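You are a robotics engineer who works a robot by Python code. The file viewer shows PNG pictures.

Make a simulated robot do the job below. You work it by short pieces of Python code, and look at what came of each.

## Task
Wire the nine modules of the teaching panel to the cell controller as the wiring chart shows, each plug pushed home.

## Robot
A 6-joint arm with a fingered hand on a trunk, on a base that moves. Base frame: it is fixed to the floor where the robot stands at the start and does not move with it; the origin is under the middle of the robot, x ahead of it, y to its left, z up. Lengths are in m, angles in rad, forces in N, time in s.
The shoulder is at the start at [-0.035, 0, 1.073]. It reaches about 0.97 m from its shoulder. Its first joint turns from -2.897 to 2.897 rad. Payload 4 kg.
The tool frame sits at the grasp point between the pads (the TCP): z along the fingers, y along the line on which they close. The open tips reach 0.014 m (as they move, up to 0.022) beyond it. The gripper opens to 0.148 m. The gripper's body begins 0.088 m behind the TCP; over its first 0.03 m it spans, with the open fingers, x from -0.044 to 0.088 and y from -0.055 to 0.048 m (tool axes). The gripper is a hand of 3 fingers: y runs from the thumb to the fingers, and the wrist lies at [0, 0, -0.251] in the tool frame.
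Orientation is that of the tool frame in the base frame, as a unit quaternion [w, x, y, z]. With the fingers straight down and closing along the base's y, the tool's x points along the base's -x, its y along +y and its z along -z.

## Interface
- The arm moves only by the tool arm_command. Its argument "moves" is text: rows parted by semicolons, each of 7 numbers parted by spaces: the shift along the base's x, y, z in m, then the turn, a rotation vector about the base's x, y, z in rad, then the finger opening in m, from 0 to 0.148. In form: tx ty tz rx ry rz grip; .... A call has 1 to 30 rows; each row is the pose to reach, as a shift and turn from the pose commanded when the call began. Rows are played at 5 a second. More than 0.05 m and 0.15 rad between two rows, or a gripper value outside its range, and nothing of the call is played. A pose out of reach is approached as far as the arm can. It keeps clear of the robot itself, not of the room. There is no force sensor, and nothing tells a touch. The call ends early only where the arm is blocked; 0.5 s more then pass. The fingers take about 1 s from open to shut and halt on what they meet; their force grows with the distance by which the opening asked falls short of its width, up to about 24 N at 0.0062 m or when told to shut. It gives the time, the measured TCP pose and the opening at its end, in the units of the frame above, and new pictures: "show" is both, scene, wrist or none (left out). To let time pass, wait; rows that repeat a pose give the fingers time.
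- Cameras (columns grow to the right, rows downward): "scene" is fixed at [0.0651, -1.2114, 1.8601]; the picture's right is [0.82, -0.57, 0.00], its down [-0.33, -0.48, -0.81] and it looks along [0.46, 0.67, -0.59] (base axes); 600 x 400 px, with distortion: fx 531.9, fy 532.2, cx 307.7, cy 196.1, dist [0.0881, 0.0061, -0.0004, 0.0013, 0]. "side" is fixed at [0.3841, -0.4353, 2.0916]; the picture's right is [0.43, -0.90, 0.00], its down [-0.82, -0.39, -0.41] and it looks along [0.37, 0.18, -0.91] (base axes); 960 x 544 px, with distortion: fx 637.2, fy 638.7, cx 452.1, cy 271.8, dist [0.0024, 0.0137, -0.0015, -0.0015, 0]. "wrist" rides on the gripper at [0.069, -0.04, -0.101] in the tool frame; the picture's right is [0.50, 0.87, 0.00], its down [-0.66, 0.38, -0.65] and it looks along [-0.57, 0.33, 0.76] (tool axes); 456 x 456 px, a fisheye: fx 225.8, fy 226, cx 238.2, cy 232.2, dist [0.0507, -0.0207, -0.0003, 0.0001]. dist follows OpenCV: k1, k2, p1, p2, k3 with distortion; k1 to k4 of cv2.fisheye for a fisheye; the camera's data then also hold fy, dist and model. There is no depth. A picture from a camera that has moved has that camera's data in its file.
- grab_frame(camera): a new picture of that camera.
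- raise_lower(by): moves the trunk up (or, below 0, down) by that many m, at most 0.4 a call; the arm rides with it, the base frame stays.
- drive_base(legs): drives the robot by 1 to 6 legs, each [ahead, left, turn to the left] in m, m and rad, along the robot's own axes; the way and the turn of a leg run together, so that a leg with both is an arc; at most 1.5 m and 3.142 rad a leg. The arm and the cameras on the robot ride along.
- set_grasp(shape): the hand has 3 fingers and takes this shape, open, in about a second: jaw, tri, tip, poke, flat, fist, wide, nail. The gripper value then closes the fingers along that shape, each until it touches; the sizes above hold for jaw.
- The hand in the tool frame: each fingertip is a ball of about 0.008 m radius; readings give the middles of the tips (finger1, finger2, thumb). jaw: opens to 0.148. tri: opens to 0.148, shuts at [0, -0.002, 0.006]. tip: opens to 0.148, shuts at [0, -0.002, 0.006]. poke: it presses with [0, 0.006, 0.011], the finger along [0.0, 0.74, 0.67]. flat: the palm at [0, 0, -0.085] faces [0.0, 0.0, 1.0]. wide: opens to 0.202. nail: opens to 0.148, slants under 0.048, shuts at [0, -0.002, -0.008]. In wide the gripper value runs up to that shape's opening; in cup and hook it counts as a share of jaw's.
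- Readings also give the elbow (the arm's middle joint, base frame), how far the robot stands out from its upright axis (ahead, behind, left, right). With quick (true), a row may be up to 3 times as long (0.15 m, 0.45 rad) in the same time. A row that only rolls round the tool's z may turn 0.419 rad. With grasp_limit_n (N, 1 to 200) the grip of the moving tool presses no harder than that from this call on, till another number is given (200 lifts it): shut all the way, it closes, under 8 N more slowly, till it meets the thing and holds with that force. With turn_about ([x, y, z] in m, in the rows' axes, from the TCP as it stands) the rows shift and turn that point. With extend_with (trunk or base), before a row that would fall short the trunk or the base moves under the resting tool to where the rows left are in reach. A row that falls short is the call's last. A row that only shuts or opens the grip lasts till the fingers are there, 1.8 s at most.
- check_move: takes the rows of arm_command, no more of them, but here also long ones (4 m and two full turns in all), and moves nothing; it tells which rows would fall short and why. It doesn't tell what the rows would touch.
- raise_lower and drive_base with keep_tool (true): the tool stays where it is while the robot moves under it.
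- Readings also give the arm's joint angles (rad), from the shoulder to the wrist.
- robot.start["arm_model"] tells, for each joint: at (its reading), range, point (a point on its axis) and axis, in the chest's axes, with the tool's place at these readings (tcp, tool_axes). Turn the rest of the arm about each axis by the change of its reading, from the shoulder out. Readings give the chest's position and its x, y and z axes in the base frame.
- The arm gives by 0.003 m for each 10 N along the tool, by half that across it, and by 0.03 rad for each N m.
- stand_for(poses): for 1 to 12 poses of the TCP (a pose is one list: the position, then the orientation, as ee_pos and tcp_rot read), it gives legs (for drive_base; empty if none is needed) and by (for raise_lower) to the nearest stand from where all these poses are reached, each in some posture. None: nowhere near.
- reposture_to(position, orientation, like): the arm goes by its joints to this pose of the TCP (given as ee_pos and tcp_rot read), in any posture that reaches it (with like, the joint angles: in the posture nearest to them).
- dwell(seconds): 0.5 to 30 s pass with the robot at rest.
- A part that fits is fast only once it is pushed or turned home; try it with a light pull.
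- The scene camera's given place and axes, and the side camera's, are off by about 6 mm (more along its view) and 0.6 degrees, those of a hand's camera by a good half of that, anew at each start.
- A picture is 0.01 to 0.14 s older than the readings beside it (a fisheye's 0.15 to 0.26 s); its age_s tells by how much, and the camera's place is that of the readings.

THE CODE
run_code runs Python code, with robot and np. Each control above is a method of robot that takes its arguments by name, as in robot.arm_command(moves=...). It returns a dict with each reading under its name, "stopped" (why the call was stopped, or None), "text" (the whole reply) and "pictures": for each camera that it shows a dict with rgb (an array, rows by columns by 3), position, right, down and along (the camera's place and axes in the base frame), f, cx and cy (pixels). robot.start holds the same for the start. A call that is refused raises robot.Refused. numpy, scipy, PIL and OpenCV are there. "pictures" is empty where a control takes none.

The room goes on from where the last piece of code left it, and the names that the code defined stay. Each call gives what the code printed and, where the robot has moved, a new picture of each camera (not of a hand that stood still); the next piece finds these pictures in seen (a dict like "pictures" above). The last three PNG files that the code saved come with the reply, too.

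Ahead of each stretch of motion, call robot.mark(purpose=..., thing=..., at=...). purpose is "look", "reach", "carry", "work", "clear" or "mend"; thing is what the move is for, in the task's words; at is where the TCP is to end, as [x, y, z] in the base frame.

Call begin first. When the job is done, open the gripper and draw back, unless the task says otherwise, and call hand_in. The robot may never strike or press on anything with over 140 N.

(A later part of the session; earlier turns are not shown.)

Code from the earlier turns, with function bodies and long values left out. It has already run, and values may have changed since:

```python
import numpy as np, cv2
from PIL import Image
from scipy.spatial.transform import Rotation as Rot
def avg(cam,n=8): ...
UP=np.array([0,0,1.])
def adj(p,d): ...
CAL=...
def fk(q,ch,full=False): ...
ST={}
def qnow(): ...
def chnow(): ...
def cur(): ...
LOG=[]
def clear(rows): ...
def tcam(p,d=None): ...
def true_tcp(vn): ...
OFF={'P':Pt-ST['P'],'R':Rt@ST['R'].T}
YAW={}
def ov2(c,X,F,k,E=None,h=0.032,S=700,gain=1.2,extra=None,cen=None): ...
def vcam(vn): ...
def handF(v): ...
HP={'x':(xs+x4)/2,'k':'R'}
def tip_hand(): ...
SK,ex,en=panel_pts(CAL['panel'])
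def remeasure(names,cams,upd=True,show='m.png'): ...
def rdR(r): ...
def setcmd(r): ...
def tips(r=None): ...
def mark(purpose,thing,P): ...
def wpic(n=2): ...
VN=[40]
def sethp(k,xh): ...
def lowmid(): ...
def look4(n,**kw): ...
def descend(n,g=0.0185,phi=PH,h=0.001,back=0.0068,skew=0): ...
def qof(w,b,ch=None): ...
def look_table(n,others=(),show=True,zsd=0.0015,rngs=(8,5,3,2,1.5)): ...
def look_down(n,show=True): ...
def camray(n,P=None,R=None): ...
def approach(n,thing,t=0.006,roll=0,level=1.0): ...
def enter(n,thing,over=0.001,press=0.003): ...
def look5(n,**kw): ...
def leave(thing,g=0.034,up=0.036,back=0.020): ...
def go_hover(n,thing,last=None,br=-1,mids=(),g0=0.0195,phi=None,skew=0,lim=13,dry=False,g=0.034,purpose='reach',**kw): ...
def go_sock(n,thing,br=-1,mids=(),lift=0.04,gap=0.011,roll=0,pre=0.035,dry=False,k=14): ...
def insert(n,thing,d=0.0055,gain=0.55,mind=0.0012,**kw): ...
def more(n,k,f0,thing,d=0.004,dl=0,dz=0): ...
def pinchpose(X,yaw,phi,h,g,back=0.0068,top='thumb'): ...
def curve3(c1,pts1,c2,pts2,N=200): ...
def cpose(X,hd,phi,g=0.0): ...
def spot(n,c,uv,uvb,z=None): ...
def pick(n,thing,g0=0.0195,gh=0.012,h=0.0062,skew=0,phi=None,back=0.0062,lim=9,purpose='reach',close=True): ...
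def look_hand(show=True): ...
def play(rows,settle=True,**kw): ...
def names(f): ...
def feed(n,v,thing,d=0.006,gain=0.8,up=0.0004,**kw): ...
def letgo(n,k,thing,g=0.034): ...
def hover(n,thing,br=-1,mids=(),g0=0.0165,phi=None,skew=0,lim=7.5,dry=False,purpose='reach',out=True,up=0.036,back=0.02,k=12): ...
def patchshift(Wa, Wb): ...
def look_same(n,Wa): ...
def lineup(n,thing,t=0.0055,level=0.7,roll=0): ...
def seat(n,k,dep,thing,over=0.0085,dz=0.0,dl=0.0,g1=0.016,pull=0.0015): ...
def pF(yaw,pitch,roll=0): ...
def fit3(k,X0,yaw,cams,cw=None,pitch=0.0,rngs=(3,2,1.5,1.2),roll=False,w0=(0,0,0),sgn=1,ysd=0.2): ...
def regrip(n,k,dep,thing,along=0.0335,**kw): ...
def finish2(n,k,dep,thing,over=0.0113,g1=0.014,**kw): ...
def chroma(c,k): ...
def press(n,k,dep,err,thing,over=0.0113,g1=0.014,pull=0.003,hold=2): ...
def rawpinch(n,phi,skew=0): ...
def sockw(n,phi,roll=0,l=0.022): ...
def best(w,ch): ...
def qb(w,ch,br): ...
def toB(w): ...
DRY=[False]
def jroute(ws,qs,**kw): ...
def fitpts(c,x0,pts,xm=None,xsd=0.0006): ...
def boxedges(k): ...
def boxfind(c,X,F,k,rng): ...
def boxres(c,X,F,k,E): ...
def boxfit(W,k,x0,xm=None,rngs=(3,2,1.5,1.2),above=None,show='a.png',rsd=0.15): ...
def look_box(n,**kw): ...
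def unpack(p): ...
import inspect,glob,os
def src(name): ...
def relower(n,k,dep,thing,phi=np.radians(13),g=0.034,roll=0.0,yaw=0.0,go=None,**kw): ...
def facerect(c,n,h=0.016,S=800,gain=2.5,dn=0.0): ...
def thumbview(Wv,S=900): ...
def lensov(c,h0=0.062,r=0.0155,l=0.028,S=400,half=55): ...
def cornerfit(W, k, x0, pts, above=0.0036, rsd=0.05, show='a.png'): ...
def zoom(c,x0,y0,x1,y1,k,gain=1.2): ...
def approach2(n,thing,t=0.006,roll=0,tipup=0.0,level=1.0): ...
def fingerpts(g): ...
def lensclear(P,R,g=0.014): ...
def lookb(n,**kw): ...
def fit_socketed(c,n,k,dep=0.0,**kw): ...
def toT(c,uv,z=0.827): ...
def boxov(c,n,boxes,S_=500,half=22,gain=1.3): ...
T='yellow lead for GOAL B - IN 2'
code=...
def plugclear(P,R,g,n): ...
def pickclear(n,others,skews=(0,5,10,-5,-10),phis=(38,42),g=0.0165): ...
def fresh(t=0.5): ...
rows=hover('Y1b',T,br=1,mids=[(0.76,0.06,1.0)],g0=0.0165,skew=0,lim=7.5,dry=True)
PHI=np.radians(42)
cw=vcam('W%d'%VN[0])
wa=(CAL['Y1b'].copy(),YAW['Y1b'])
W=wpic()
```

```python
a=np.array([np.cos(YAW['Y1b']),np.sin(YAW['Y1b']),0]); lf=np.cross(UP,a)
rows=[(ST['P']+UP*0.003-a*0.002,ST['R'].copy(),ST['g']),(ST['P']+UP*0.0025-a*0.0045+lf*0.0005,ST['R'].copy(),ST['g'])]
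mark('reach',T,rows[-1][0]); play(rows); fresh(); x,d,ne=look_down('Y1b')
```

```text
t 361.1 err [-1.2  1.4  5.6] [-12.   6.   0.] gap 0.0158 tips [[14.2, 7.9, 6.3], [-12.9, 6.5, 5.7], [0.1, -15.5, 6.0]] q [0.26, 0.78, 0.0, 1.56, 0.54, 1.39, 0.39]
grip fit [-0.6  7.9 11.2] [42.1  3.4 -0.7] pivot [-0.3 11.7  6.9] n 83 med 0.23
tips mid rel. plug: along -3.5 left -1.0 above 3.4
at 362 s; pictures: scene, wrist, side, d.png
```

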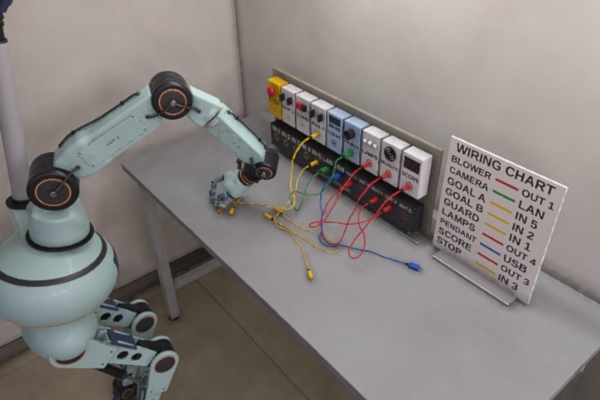

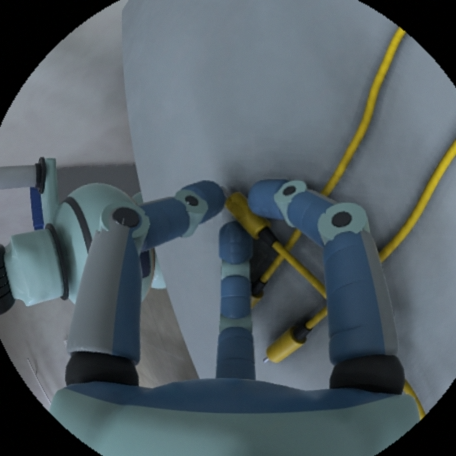

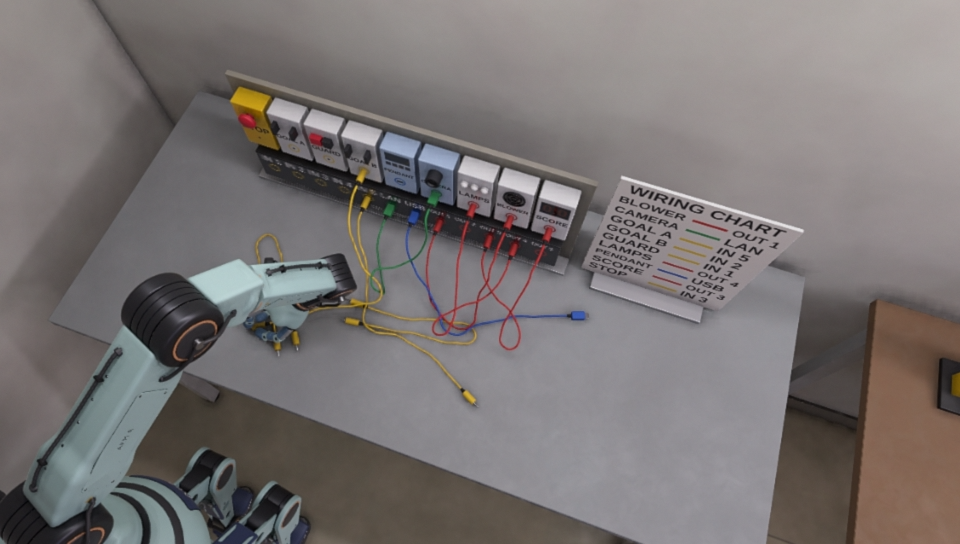

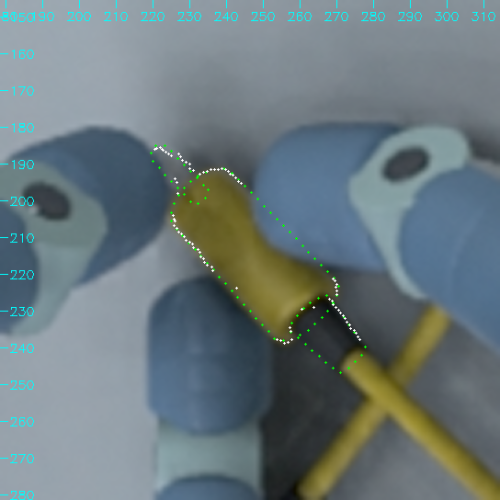

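```python
for P_,R_,g_,r_ in LOG[-6:]:
    print(r_['time'],np.round(P_,4),r_['ee_pos'],r_['chest position'],r_['joint angles'],r_['elbow'])
print(ST['r']['text']); print(OFF)
q=qof(cur(),1); print(np.round(q,3), np.round(qnow(),3)); p,R=fk(qnow(),chnow()); print(p)
C=adj(avg('scene',6),CAL['C']); Image.fromarray(zoom(C,190,140,310,225,9)).save('a.png')
```

```text
351.9 [0.9206 0.0276 1.0055] [0.9107, 0.0253, 1.0064] [0.1352, 0.1147, 1.0776] [0.223, 0.581, 0.0, 1.772, 2.667, 0.77, 0.314] [0.4488, 0.0611, 1.32]
352.8 [0.908  0.0263 1.0055] [0.9078, 0.0258, 1.0053] [0.1384, 0.1153, 1.0781] [0.227, 0.572, 0.0, 1.792, 2.672, 0.789, 0.305] [0.4428, 0.0606, 1.3261]
353.7 [0.909  0.0264 1.0055] [0.9091, 0.0264, 1.0063] [0.1383, 0.1154, 1.0781] [0.225, 0.574, 0.0, 1.789, 2.67, 0.787, 0.307] [0.4462, 0.0634, 1.3208]
358.1 [0.6229 0.0967 0.857 ] [0.6234, 0.0963, 0.8584] [0.1384, 0.1153, 1.0781] [0.286, 0.805, 0.0, 1.433, 0.496, 1.499, 0.38] [0.4898, 0.0316, 1.2512]
360.0 [0.6037 0.121  0.8301] [0.6034, 0.1198, 0.8342] [0.1383, 0.1152, 1.0781] [0.264, 0.785, 0.0, 1.562, 0.545, 1.374, 0.379] [0.486, 0.0418, 1.2599]
361.1 [0.6057 0.1169 0.8326] [0.6045, 0.1183, 0.8382] [0.1379, 0.1157, 1.0781] [0.265, 0.782, 0.0, 1.555, 0.536, 1.386, 0.387] [0.484, 0.0377, 1.2617]
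time: 361.6
ee_pos: [0.6046, 0.1186, 0.8385]
tcp_rot: [-0.383, 0.875, 0.268, -0.124]
finger_gap: 0.0153
shape: tri
fingertips: [[0.0142, 0.0079, 0.0063], [-0.0131, 0.0075, 0.0064], [0.0001, -0.0155, 0.006]]
joint angles: [0.265, 0.78, 0.0, 1.555, 0.536, 1.386, 0.389]
elbow: [0.4841, 0.039, 1.2599]
trunk travel left (down, up): [-0.225, 0.092]
robot x, y, heading: [0.2057, 0.1154, 0.0]
stands out: [0.573, 0.303, 0.357, 0.26]
chest position: [0.1373, 0.1158, 1.0788]
chest axes: [[0.9859, -0.0017, -0.1674], [0.0016, 1.0, -0.0008], [0.1674, 0.0005, 0.9859]]
{'P': array([-0.0015, -0.0004,  0.0039]), 'R': array([[ 1.    ,  0.0016, -0.0008],
       [-0.0016,  1.    , -0.0012],
       [ 0.0008,  0.0013,  1.    ]])}
[0.269 0.802 0.    1.542 0.545 1.386 0.372] [0.265 0.78  0.    1.555 0.536 1.386 0.389]
[0.6039 0.1177 0.8402]
at 362 s; pictures: a.png
```

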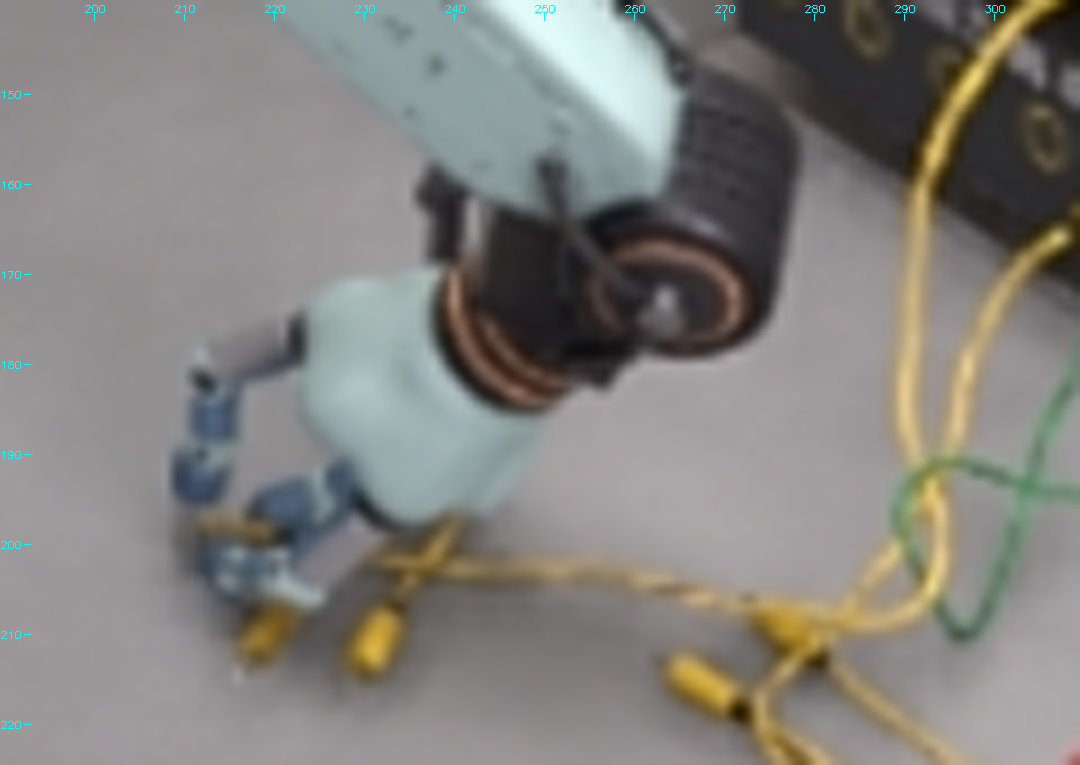

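```python
print(LOG[-2][3]['text']); print(LOG[-1][3]['text']); src('setcmd'); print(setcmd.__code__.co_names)
print(robot.check_move(moves='0 0 0 0 0 0 0.0165')['text'])
```

```text
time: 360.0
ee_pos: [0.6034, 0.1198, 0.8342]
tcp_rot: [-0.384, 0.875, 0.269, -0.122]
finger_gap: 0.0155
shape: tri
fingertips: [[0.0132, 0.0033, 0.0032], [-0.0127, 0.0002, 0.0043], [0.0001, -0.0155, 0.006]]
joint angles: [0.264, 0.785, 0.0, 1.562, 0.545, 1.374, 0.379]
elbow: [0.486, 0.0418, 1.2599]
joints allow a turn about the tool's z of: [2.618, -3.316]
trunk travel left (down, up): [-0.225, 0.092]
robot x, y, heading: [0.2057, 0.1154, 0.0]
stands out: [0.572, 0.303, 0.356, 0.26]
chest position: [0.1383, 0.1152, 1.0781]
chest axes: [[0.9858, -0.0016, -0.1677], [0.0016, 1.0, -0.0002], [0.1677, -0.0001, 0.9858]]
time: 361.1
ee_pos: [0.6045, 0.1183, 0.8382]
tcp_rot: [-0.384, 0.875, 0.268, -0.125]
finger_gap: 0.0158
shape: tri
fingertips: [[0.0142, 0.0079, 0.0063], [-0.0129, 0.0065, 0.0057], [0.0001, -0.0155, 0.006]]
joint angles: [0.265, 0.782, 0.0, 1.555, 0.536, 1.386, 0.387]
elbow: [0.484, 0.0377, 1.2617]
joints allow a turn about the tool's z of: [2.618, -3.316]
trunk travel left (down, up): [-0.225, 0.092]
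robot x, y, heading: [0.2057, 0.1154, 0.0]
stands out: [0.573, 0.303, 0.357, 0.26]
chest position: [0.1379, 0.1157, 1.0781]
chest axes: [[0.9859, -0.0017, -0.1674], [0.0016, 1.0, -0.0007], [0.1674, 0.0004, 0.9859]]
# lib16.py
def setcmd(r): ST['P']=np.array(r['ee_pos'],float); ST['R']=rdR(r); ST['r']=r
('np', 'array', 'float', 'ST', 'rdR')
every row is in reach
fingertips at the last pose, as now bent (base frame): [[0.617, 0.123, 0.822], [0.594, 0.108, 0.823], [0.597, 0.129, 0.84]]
at 362 s; pictures: scene, wrist, side
```

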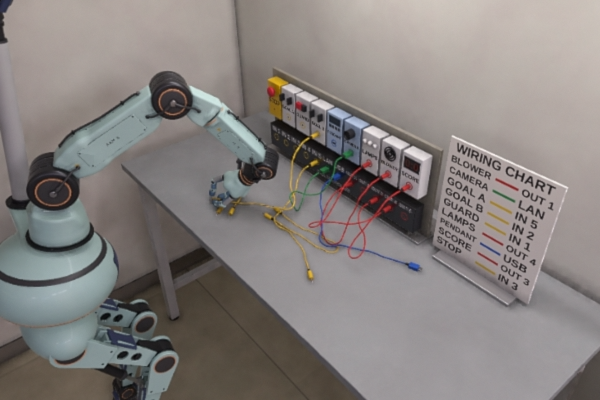

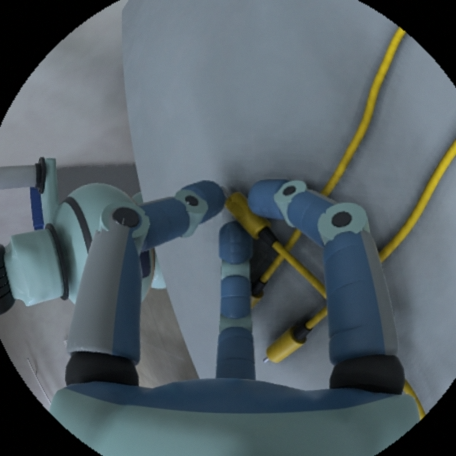

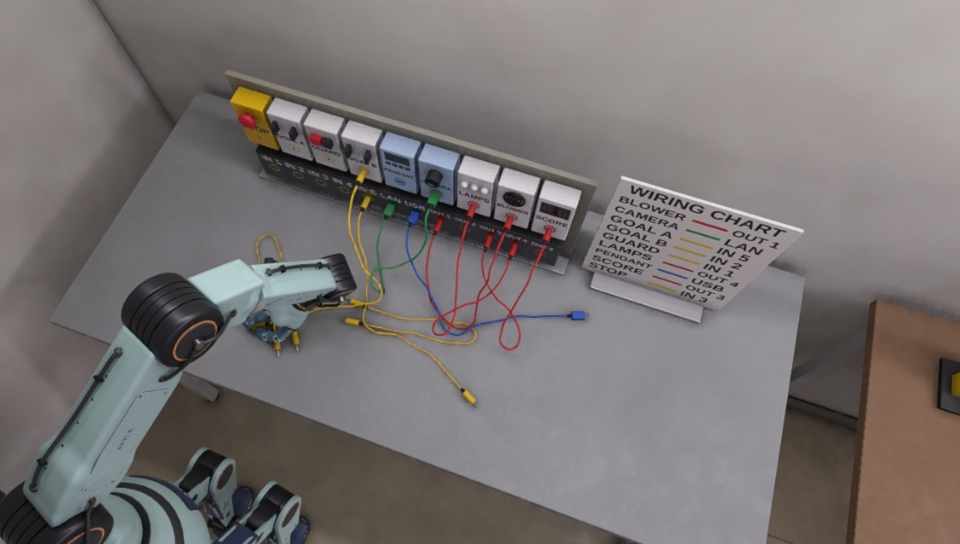

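```python
rows=[(ST['P']+UP*0.006,ST['R'].copy(),0.020),(ST['P']+UP*0.012-a*0.003,ST['R'].copy(),0.020)]
mark('mend',T,rows[-1][0]); play(rows); r_=fresh(); print(np.array(r_['ee_pos'])-ST['P'],tips(r_),r_['chest position'])
W=wpic(); Image.fromarray(zoom(W,160,130,340,380,4,1.2)).save('b.png')
```

```text
t 362.7 err [-1.1  0.4  0.3] [2. 0. 3.] gap 0.0219 tips [[16.3, 16.2, 6.8], [-15.6, 16.6, 6.2], [0.0, -18.3, 5.8]] q [0.27, 0.78, 0.0, 1.55, 0.54, 1.41, 0.38]
[-0.0003 -0.0013  0.0004] [[16.2, 10.0, 6.2], [-15.8, 15.2, 6.4], [0.0, -18.3, 5.8]] [0.1382, 0.1155, 1.077]
at 364 s; pictures: scene, wrist, side, b.png
```

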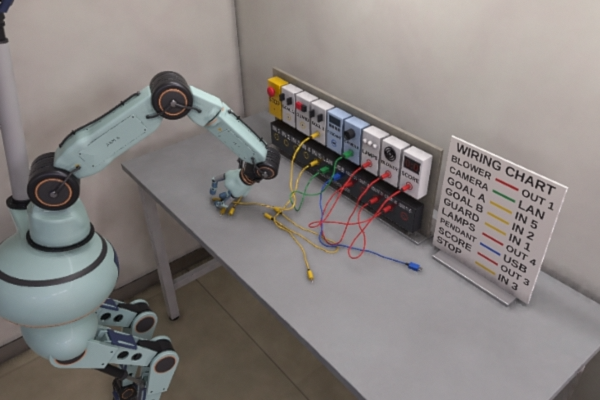

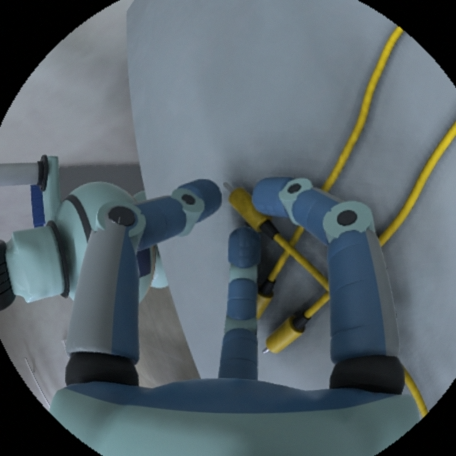

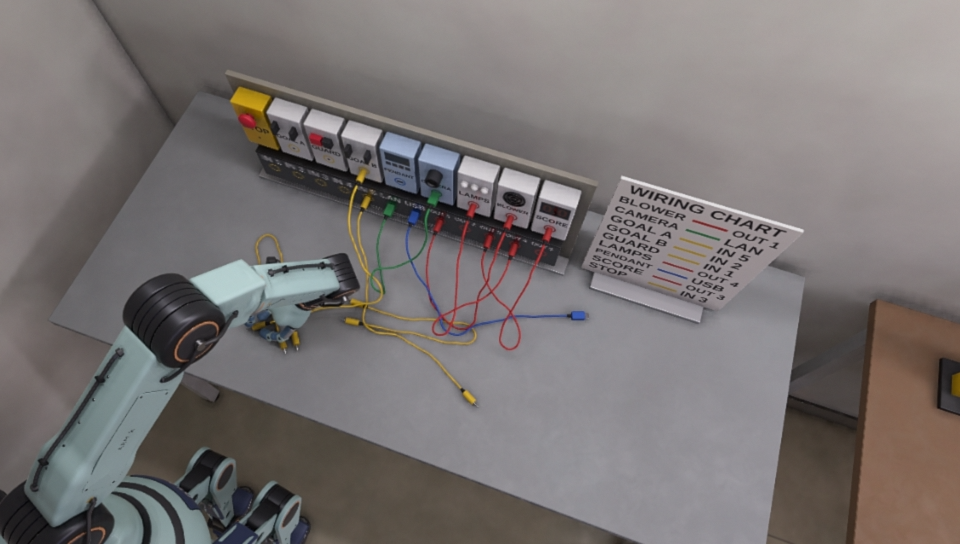

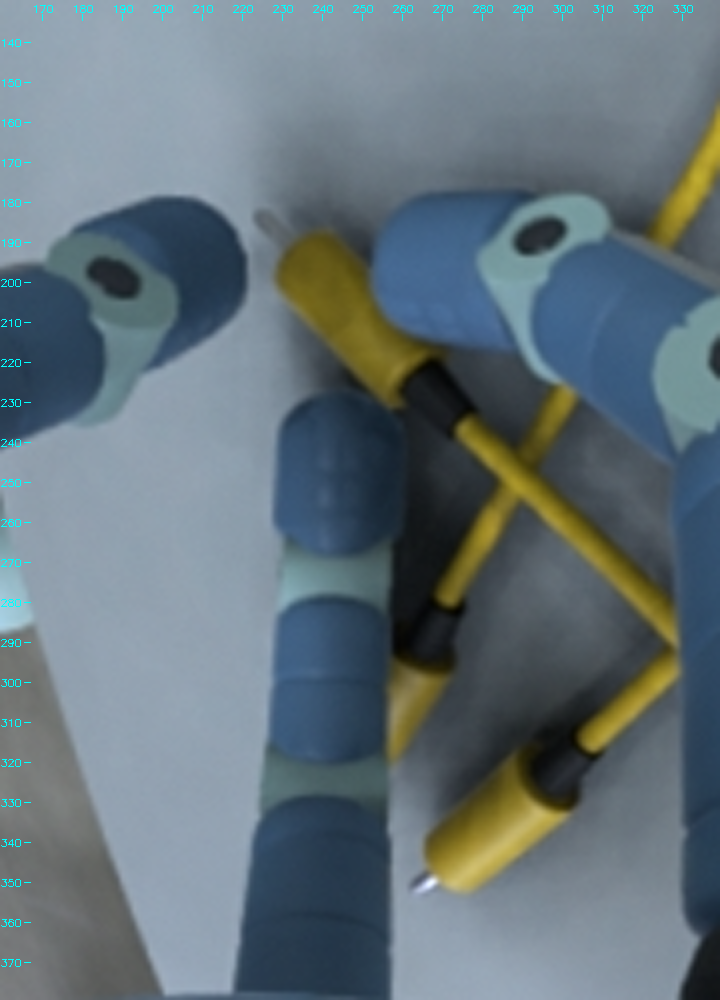

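```python
CAL['Y1b']=np.array([0.6025,0.121,0.8271]); YAW['Y1b']=np.radians(125); print(look_table('Y1b')); print(OFF['P'],CAL['Y1b'])
cw=vcam('W%d'%VN[0]); S=adj(avg('side',6),CAL['S']); spot('Y2b',S,(281,343),(277,333)); remeasure(['Y2a','Y2b'],[S,cw],show='c.png')
rows=descend('Y1b',g=0.0165,h=0.0035,skew=0,phi=PHI,back=0.0068); print(np.round((rows[-1][0]-ST['P'])*1e3,1), np.round(np.degrees(Rot.from_matrix(rows[-1][1]@ST['R'].T).as_rotvec()),1))
pickclear('Y1b',['Y2a','Y2b'],phis=(42,))
```

```text
W168 sd [3. 3. 3. 6. 6. 6.] {} med 0.00
true-cmd mm [-2.4  1.1  0.2] mrad [ 3.  -0.5  3.3]
W168 Y1b shift [-2.1 -0.5 -1.1] yaw 128.8 (was 125.0) sd [0.5 0.1 0.6 5.2] med 0.22 111
(array([0.6004, 0.1205, 0.826 ]), np.float64(2.2485349970292603))
[-0.0024  0.0011  0.0013] [0.6004 0.1205 0.8271]
Y2b [0.5939 0.0552 0.8271] yaw -132.8 moved mm [ 2.5 -0.3] deg -4.7 n [45] med 0.18
Y2a [0.6121 0.0342 0.8271] yaw -141.1 moved mm [ 0.2 -0.7] deg -3.6 n [65, 8] med 0.23
Y2b [0.5946 0.0552 0.8271] yaw -134.5 moved mm [0.7 0. ] deg -1.7 n [43, 4] med 0.16
[ -0.8   0.5 -11.4] [-0.  -0.   4.4]
42  | sk 0: 14.4,-0.4 | sk 5: 12.0,-0.6 | sk 10: 9.8,0.4 | sk -5: 17.0,0.8 | sk -10: 20.1,2.3
at 364 s; pictures: a.png, c.png
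```

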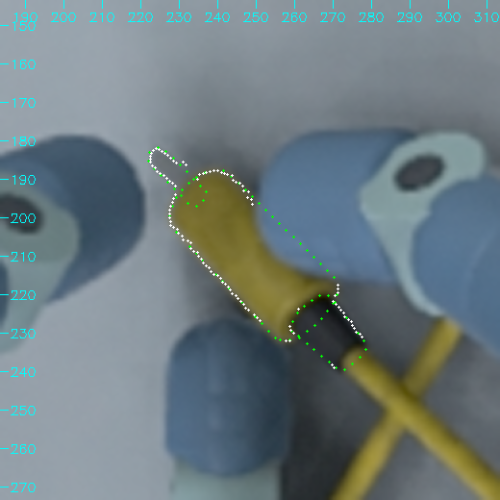

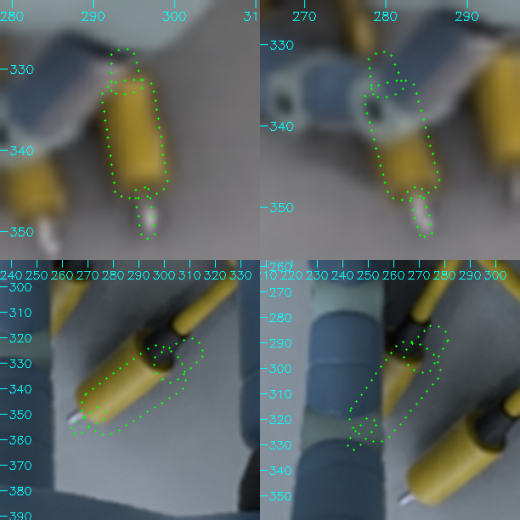

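```python
rows=descend('Y1b',g=0.0165,h=0.005,skew=np.radians(-2),phi=PHI,back=0.0072); Fp=rows[-1]
rows=[(Fp[0]+UP*0.011,Fp[1],0.0165),(Fp[0]+UP*0.005,Fp[1],0.0165),Fp]
mark('mend',T,Fp[0]); play(rows); fresh(); x,d,ne=look_down('Y1b')
```

```text
t 365.2 err [-0.3 -0.3  3.4] [-3. -0.  1.] gap 0.0162 tips [[14.4, 4.7, 4.5], [-14.0, 3.9, 4.4], [-0.2, -16.8, 6.2]] q [0.26, 0.8, 0.0, 1.52, 0.52, 1.41, 0.36]
grip fit [-1.8  4.1 12.9] [41.7  3.7 -0.3] pivot [-1.5  7.9  8.7] n 62 med 0.22
tips mid rel. plug: along -6.4 left -1.2 above 3.2
at 366 s; pictures: scene, wrist, side, d.png
```

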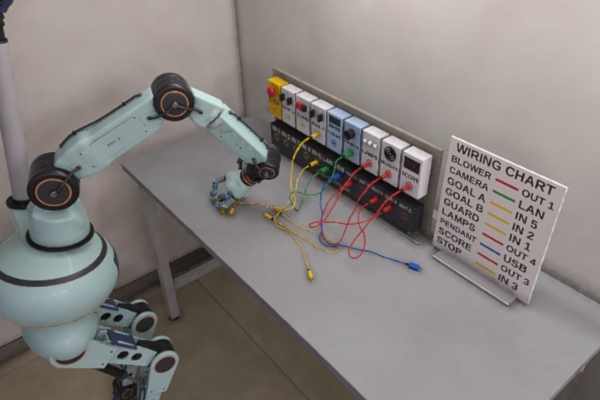

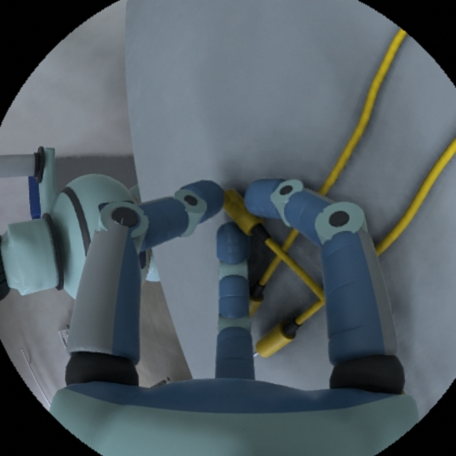

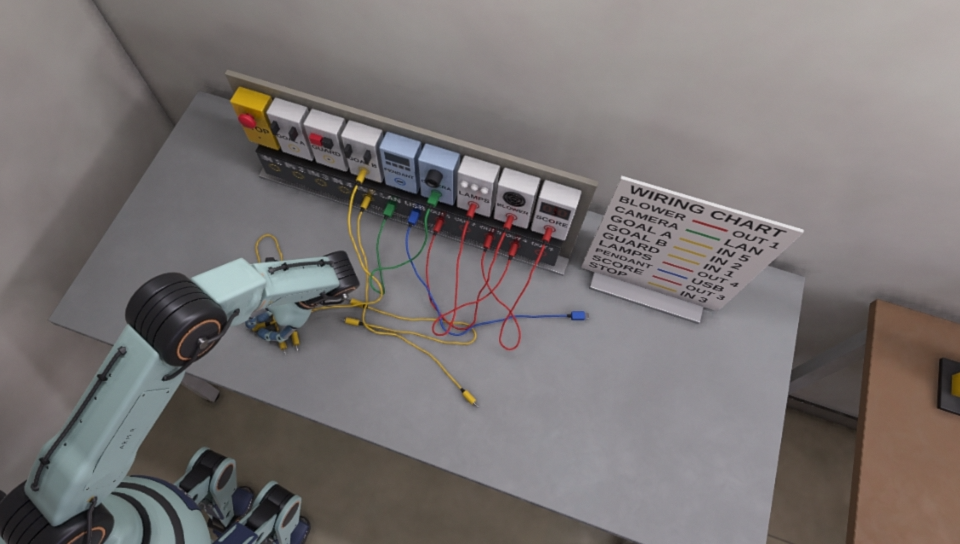

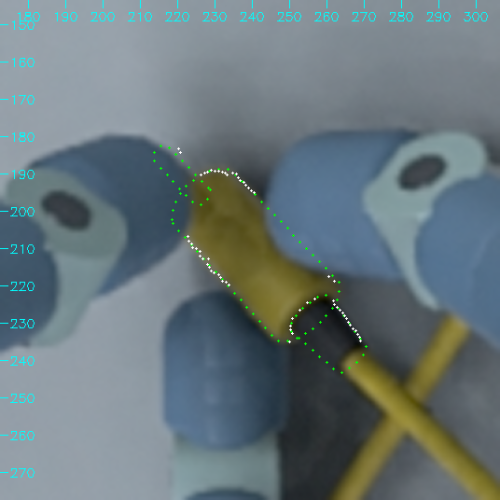

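```python
r_=ST['r']; print(r_['ee_pos'],np.round(ST['P'],4),tips(r_),lowmid()); R_=rdR(r_)
for t_ in r_['fingertips']: print(np.round(np.array(r_['ee_pos'])+R_@np.array(t_),4))
print('plug',np.round(np.array(r_['ee_pos'])+R_@x[:3],4))
```

```text
[0.6059, 0.1139, 0.8366] [0.6067 0.1145 0.8347] [[14.3, 6.7, 6.2], [-14.7, 5.0, 6.0], [-0.2, -16.8, 6.2]] [-0.0002  0.0059  0.0061]
[0.6173 0.1225 0.8274]
[0.5935 0.1059 0.8289]
[0.5963 0.1266 0.8448]
plug [0.6003 0.1182 0.8249]
at 366 s; pictures: none, as the robot has not moved
```

```python
ST0=ST['P'].copy(); play([(ST['P']-UP*0.001,ST['R'].copy(),0.0105)],grasp_limit_n=7.5)
R_=rdR(ST['r']); print([np.round(np.array(ST['r']['ee_pos'])+R_@np.array(t_),4).tolist() for t_ in ST['r']['fingertips']])
x2=np.r_[-0.0005,0.0018,0.0122,np.radians([42,2.5,0])]; sethp('Y',x2)
W=wpic(); Image.fromarray(ov2(tcam(W),HP['x'][:3],handF(HP['x'][3:]),'Y',np.zeros((0,3)),S=600,h=0.036,gain=1.3)).save('a.png')
RL=np.radians(-25)
DRY[0]=True; rows=go_sock('IN2',T,br=-1,mids=[(0.72,0.16,0.92)],lift=0.04,gap=0.013,roll=RL,dry=True); DRY[0]=False
print(np.round(clear(rows)[:,:2],3).T); print([tuple(np.round(r_[0],2).tolist()) for r_ in rows])
```

```text
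t 366.6 err [-1.1 -1.2  1. ] [-5. -1.  1.] gap 0.0147 tips [[11.6, 4.1, 3.8], [-13.6, 0.7, 4.0], [0.2, -8.6, 2.6]] q [0.26, 0.8, 0.0, 1.52, 0.51, 1.41, 0.36]
[[0.6148, 0.1203, 0.8291], [0.5932, 0.1071, 0.8315], [0.6012, 0.1196, 0.8393]]
crossing at row 14 q6 0.034 -> -0.100 q5,q7 [0.92 1.48]
rows 21 clear [0.012 0.026 0.441 0.33 ] margin 0.57 min|q6| 0.01 end q [-0.27  0.65  0.    1.67  1.18 -0.52  1.78]
elev [42, 45, 49, 54, 57, 61, 63, 64, 65, 64, 62, 60, 58, 55, 51, 48, 45, 41, 38, 37, 37]
[[ 0.26  0.81  0.    1.52  0.52  1.41  0.36]
 [ 0.27  0.73  0.    1.53  0.51  1.46  0.39]
 [ 0.06  0.33  0.    1.95  0.79  0.45  1.15]
 [-0.28  0.59  0.    1.81  1.08 -0.56  1.91]
 [-0.27  0.65  0.    1.67  1.18 -0.52  1.78]]
[[0.012 0.036 0.043 0.049 0.053 0.058 0.063 0.068 0.073 0.078 0.079 0.077 0.074 0.072 0.069 0.067 0.064 0.062 0.06  0.06  0.06 ]
 [0.166 0.171 0.181 0.191 0.189 0.182 0.175 0.168 0.161 0.155 0.149 0.142 0.136 0.13  0.12  0.106 0.092 0.078 0.06  0.038 0.026]]
[(0.61, 0.11, 0.85), (0.61, 0.12, 0.87), (0.62, 0.12, 0.88), (0.64, 0.13, 0.89), (0.65, 0.13, 0.89), (0.66, 0.14, 0.9), (0.67, 0.14, 0.9), (0.69, 0.15, 0.91), (0.7, 0.15, 0.91), (0.71, 0.16, 0.92), (0.73, 0.16, 0.92), (0.74, 0.17, 0.92), (0.76, 0.17, 0.91), (0.77, 0.17, 0.91), (0.79, 0.18, 0.91), (0.8, 0.18, 0.91), (0.82, 0.19, 0.91), (0.83, 0.19, 0.9), (0.85, 0.19, 0.9), (0.87, 0.2, 0.9), (0.88, 0.2, 0.9)]
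at 367 s; pictures: scene, wrist, side, a.png
```

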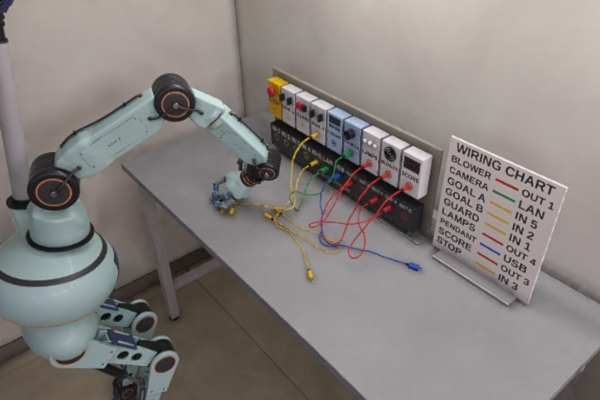

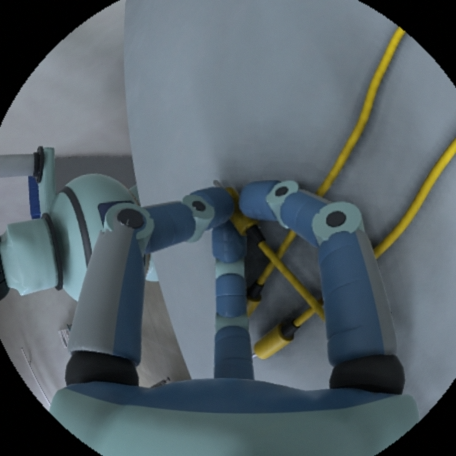

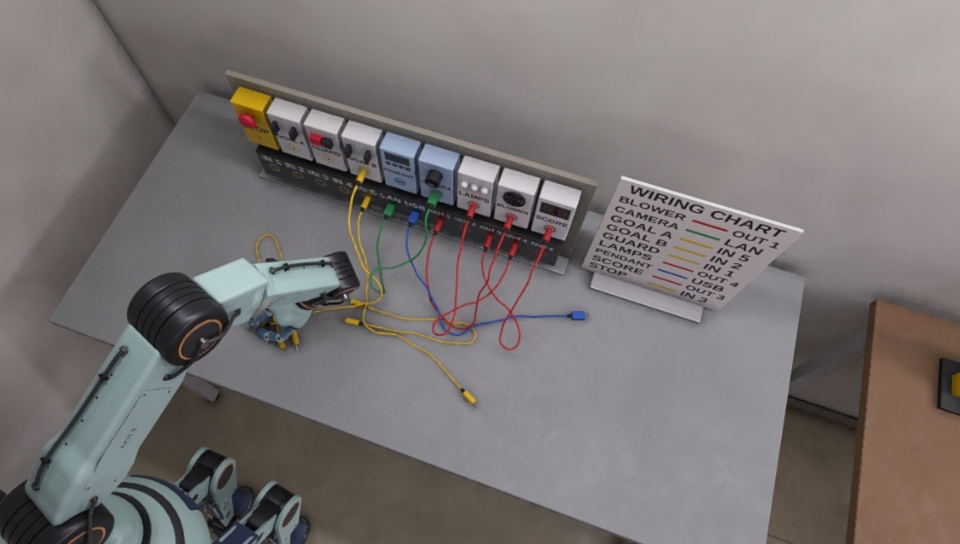

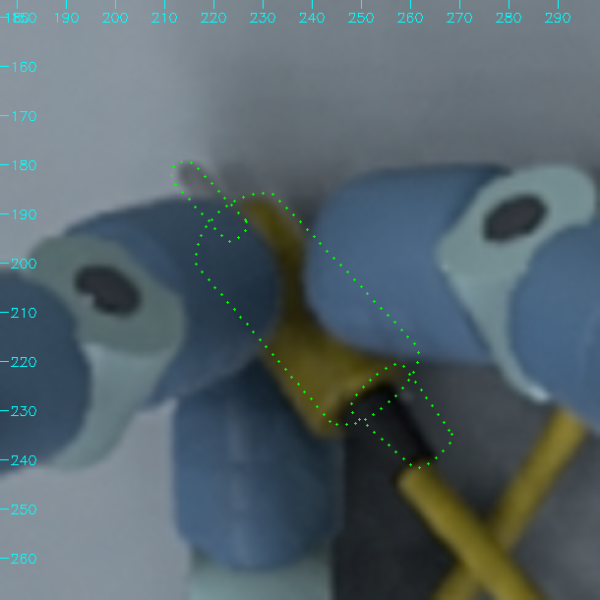

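```python
r_=fresh(); print(tips(r_),r_['finger_gap'],r_['ee_pos']); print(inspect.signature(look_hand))
x2=np.r_[-0.002,0.0018,0.013,np.radians([42,0,0])]; sethp('Y',x2); print(look_hand())
```

```text
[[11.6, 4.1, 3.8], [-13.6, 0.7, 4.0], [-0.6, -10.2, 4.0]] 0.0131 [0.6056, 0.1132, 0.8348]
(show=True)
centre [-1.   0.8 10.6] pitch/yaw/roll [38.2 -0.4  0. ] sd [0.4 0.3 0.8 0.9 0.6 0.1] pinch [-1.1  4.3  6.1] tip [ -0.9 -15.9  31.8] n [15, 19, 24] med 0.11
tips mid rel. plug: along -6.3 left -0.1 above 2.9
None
at 367 s; pictures: scene, wrist, side, a.png
```

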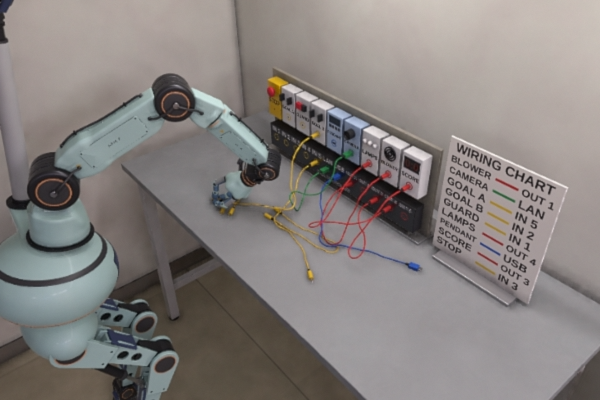

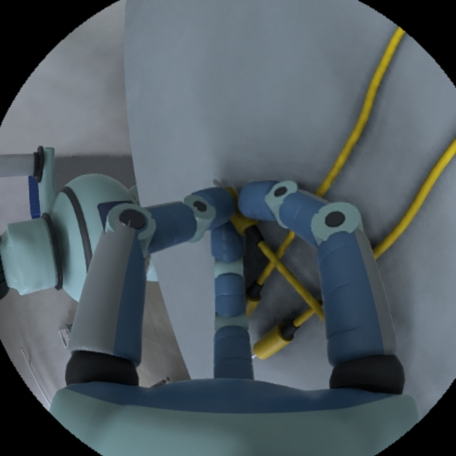

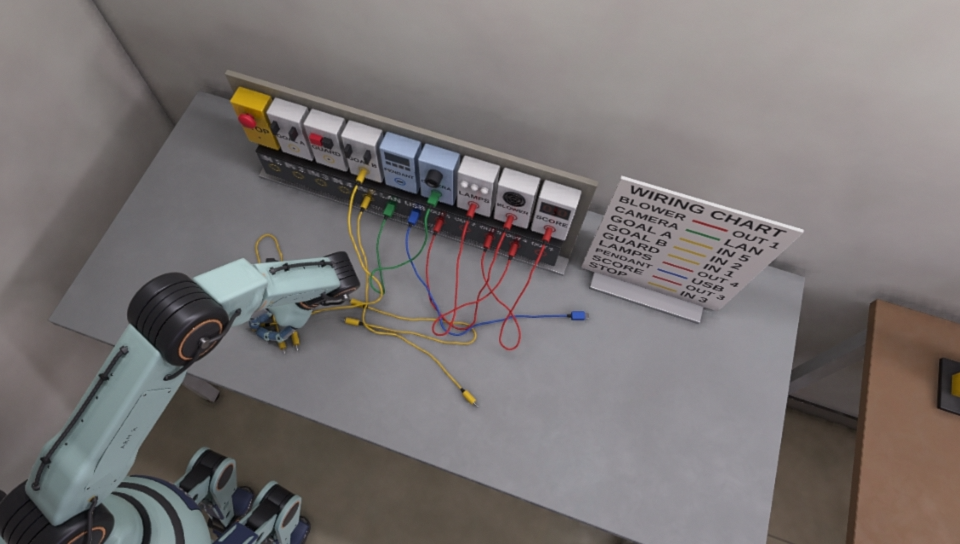

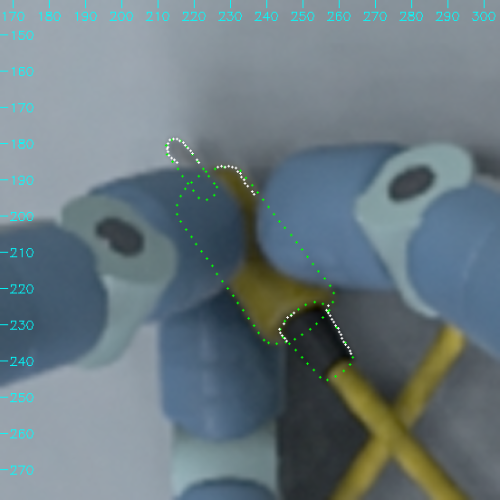

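```python
x2=HP['x'].copy(); x2[:3]+=[0,0.001,0.001]; x2[3]+=0.02; sethp('Y',x2)
go_sock('IN2',T,br=-1,mids=[(0.72,0.16,0.92)],lift=0.04,gap=0.013,roll=RL); fresh()
e=look4('IN2')
```

```text
crossing at row 14 q6 0.034 -> -0.100 q5,q7 [0.79 1.57]
rows 21 clear [0.012 0.026 0.441 0.344] margin 0.57 min|q6| 0.00 end q [-0.25  0.64  0.    1.71  0.99 -0.49  1.92]
elev [42, 45, 50, 55, 59, 62, 65, 66, 67, 65, 63, 61, 58, 55, 51, 47, 44, 40, 37, 35, 35]
t 372.0 err [ 0.8 -1.2  1.5] [-2. -1.  3.] gap 0.0128 tips [[11.0, 4.4, 5.9], [-12.0, 2.9, 5.2], [0.0, -7.9, 2.8]] q [-0.25, 0.64, 0.0, 1.72, 0.98, -0.49, 1.93]
true-cmd mm [-0.8 -3.1  2.1] mrad [-2.3 -3.1  2. ]
centre [-0.7  2.  11.4] pitch/yaw/roll [41.7  1.2  0. ] sd [0.4 0.3 0.6 1.5 0.9 0.1] pinch [-0.6  5.8  7.1] tip [ -1.3 -16.   31.5] n [22, 0, 34] med 0.1
tip: gap 14.12 right 3.63 up 1.04 mm | axis right -2.6 up 1.4 roll -25.1 deg
tips mid rel. plug: along -5.5 left -0.1 above 2.7
at 373 s; pictures: scene, wrist, side, a.png
```

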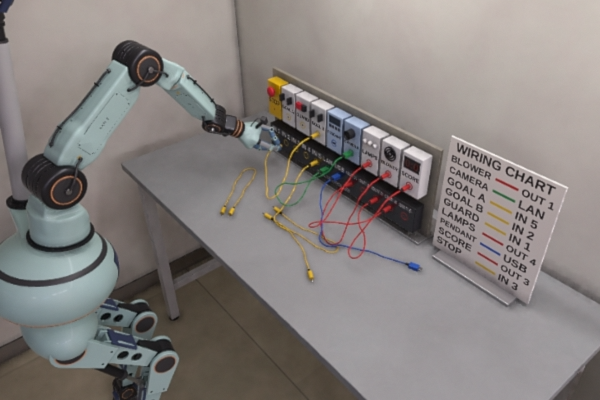

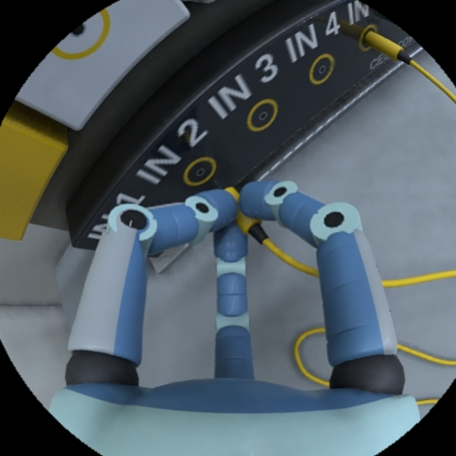

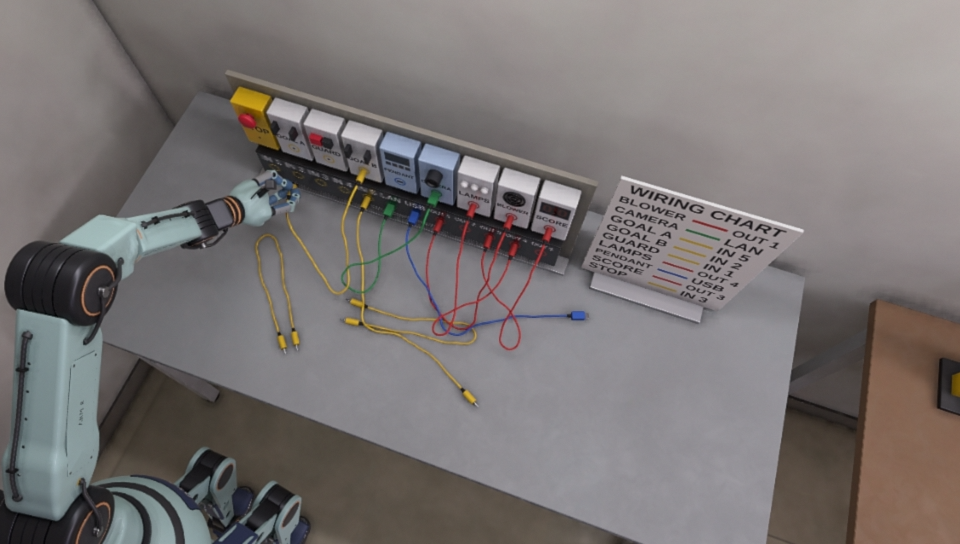

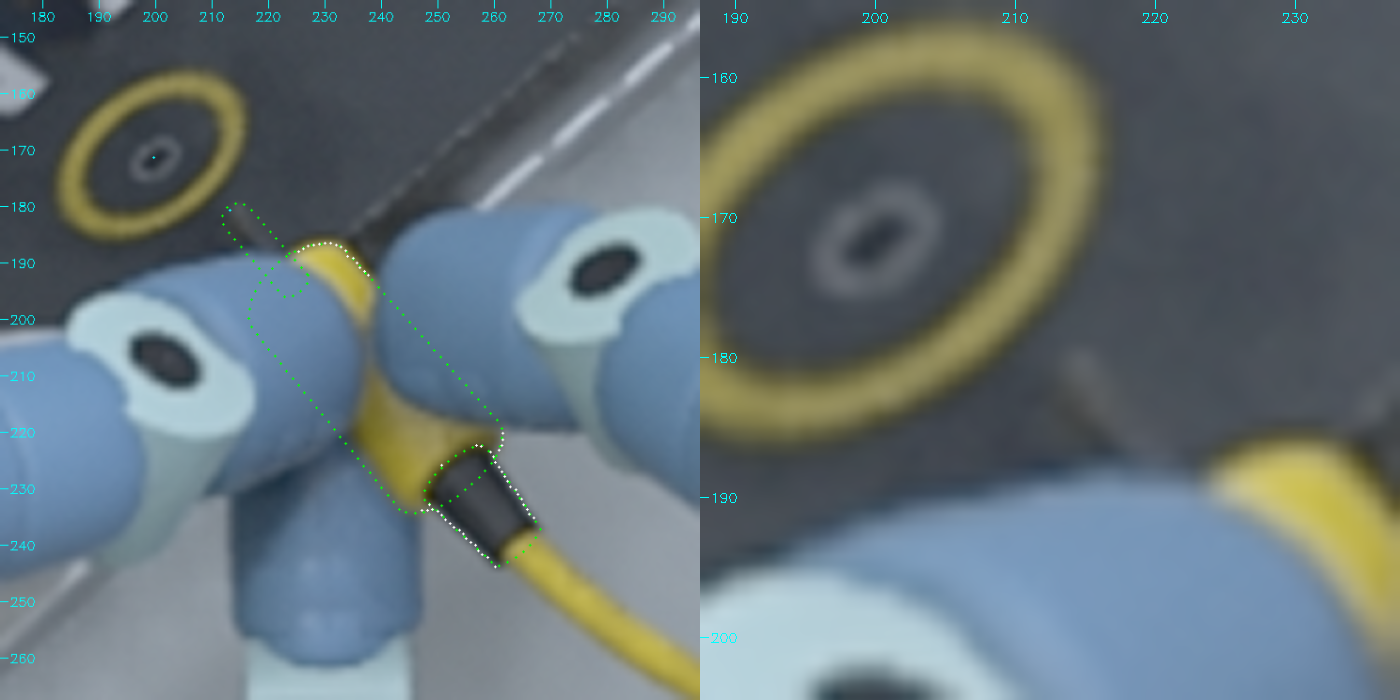

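```python
code='''
def lineup2(n,thing,roll=0,t=0.0055,level=0.7):
    Wa=wpic(); approach(n,thing,t=t,level=level,roll=roll); fresh(); s,e=look_same(n,Wa)
    if max(abs(s[0]),abs(s[1]))>0.9: e=look4(n)
    Pt,Rt=true_tcp('W%d'%VN[0]); tp,F=tip_hand(); d=Pt+Rt@tp-SK[n]; u=camray(n); t=-d@u; os.replace('a.png','b.png')
    return np.linalg.norm(d+t*u)
'''
open('lib42.py','w').write(code); exec(code)
if lineup2('IN2',T,roll=RL)<0.002:
    enter('IN2',T,over=0.0005,press=0.0035); e,v=look5('IN2')
```

```text
t 373.7 err [-0.1 -1.4  0.7] [-4.  2.  2.] gap 0.0125 tips [[10.7, 3.8, 4.3], [-11.3, 3.1, 4.1], [0.0, -7.9, 2.8]] q [-0.26, 0.65, 0.0, 1.65, 1.16, -0.48, 1.76]
true-cmd mm [-1.2 -2.2  1.5] mrad [-4.2  2.2  0.3]
plug shift px (np.float64(1.4), np.float64(-1.4), 0.976)
tip: gap 3.55 right -0.19 up 3.69 mm | axis right -0.7 up 0.1 roll -25.1 deg
along ray 5.0 across [-0.7  0.7 -0.4]
true-cmd mm [-1.2 -2.2  1.5] mrad [-3.9  2.1  0.4]
centre [-0.5  2.4 12.4] pitch/yaw/roll [45.7  2.   0. ] sd [0.4 0.3 0.6 1.6 0.9 0.1] pinch [-0.3  6.5  8.4] tip [ -1.4 -16.9  31.2] n [18, 0, 38] med 0.12
tip: gap 3.17 right -0.71 up 4.44 mm | axis right -3.1 up 3.4 roll -25.1 deg
tips mid rel. plug: along -6.4 left 0.0 above 5.2
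along ray 5.3 across [-0.2  1.3  0.1]
t 376.5 err [-1.6 -1.6 -0. ] [-4.  4. -0.] gap 0.013 tips [[10.3, 3.7, 3.6], [-9.5, 4.0, 4.3], [-0.3, -7.7, 1.6]] q [-0.26, 0.68, 0.0, 1.62, 1.18, -0.48, 1.75]
true-cmd mm [-2.2 -2.2  0.7] mrad [-4.4  3.  -1. ]
centre [ 0.   4.4 12.9] pitch/yaw/roll [53.1  1.2  0. ] sd [0.3 0.3 0.6 2.1 1.1 0.1] pinch [0.2 9.  9.5] tip [ -0.5 -17.2  29.1] n [18, 0, 39] med 0.1
tip: gap -1.40 right 0.02 up 0.84 mm | axis right -5.4 up 10.3 roll -25.3 deg
tips mid rel. plug: along -4.9 left -0.3 above 7.5
IN2 depth 2.32 (sd 1.86) shoulder gap 10.68 | axis right 1.7 up 1.0 | off 0.09 -0.01 | n 12 med 0.29
load 1.0
at 377 s; pictures: scene, wrist, side, b.png, a.png
```

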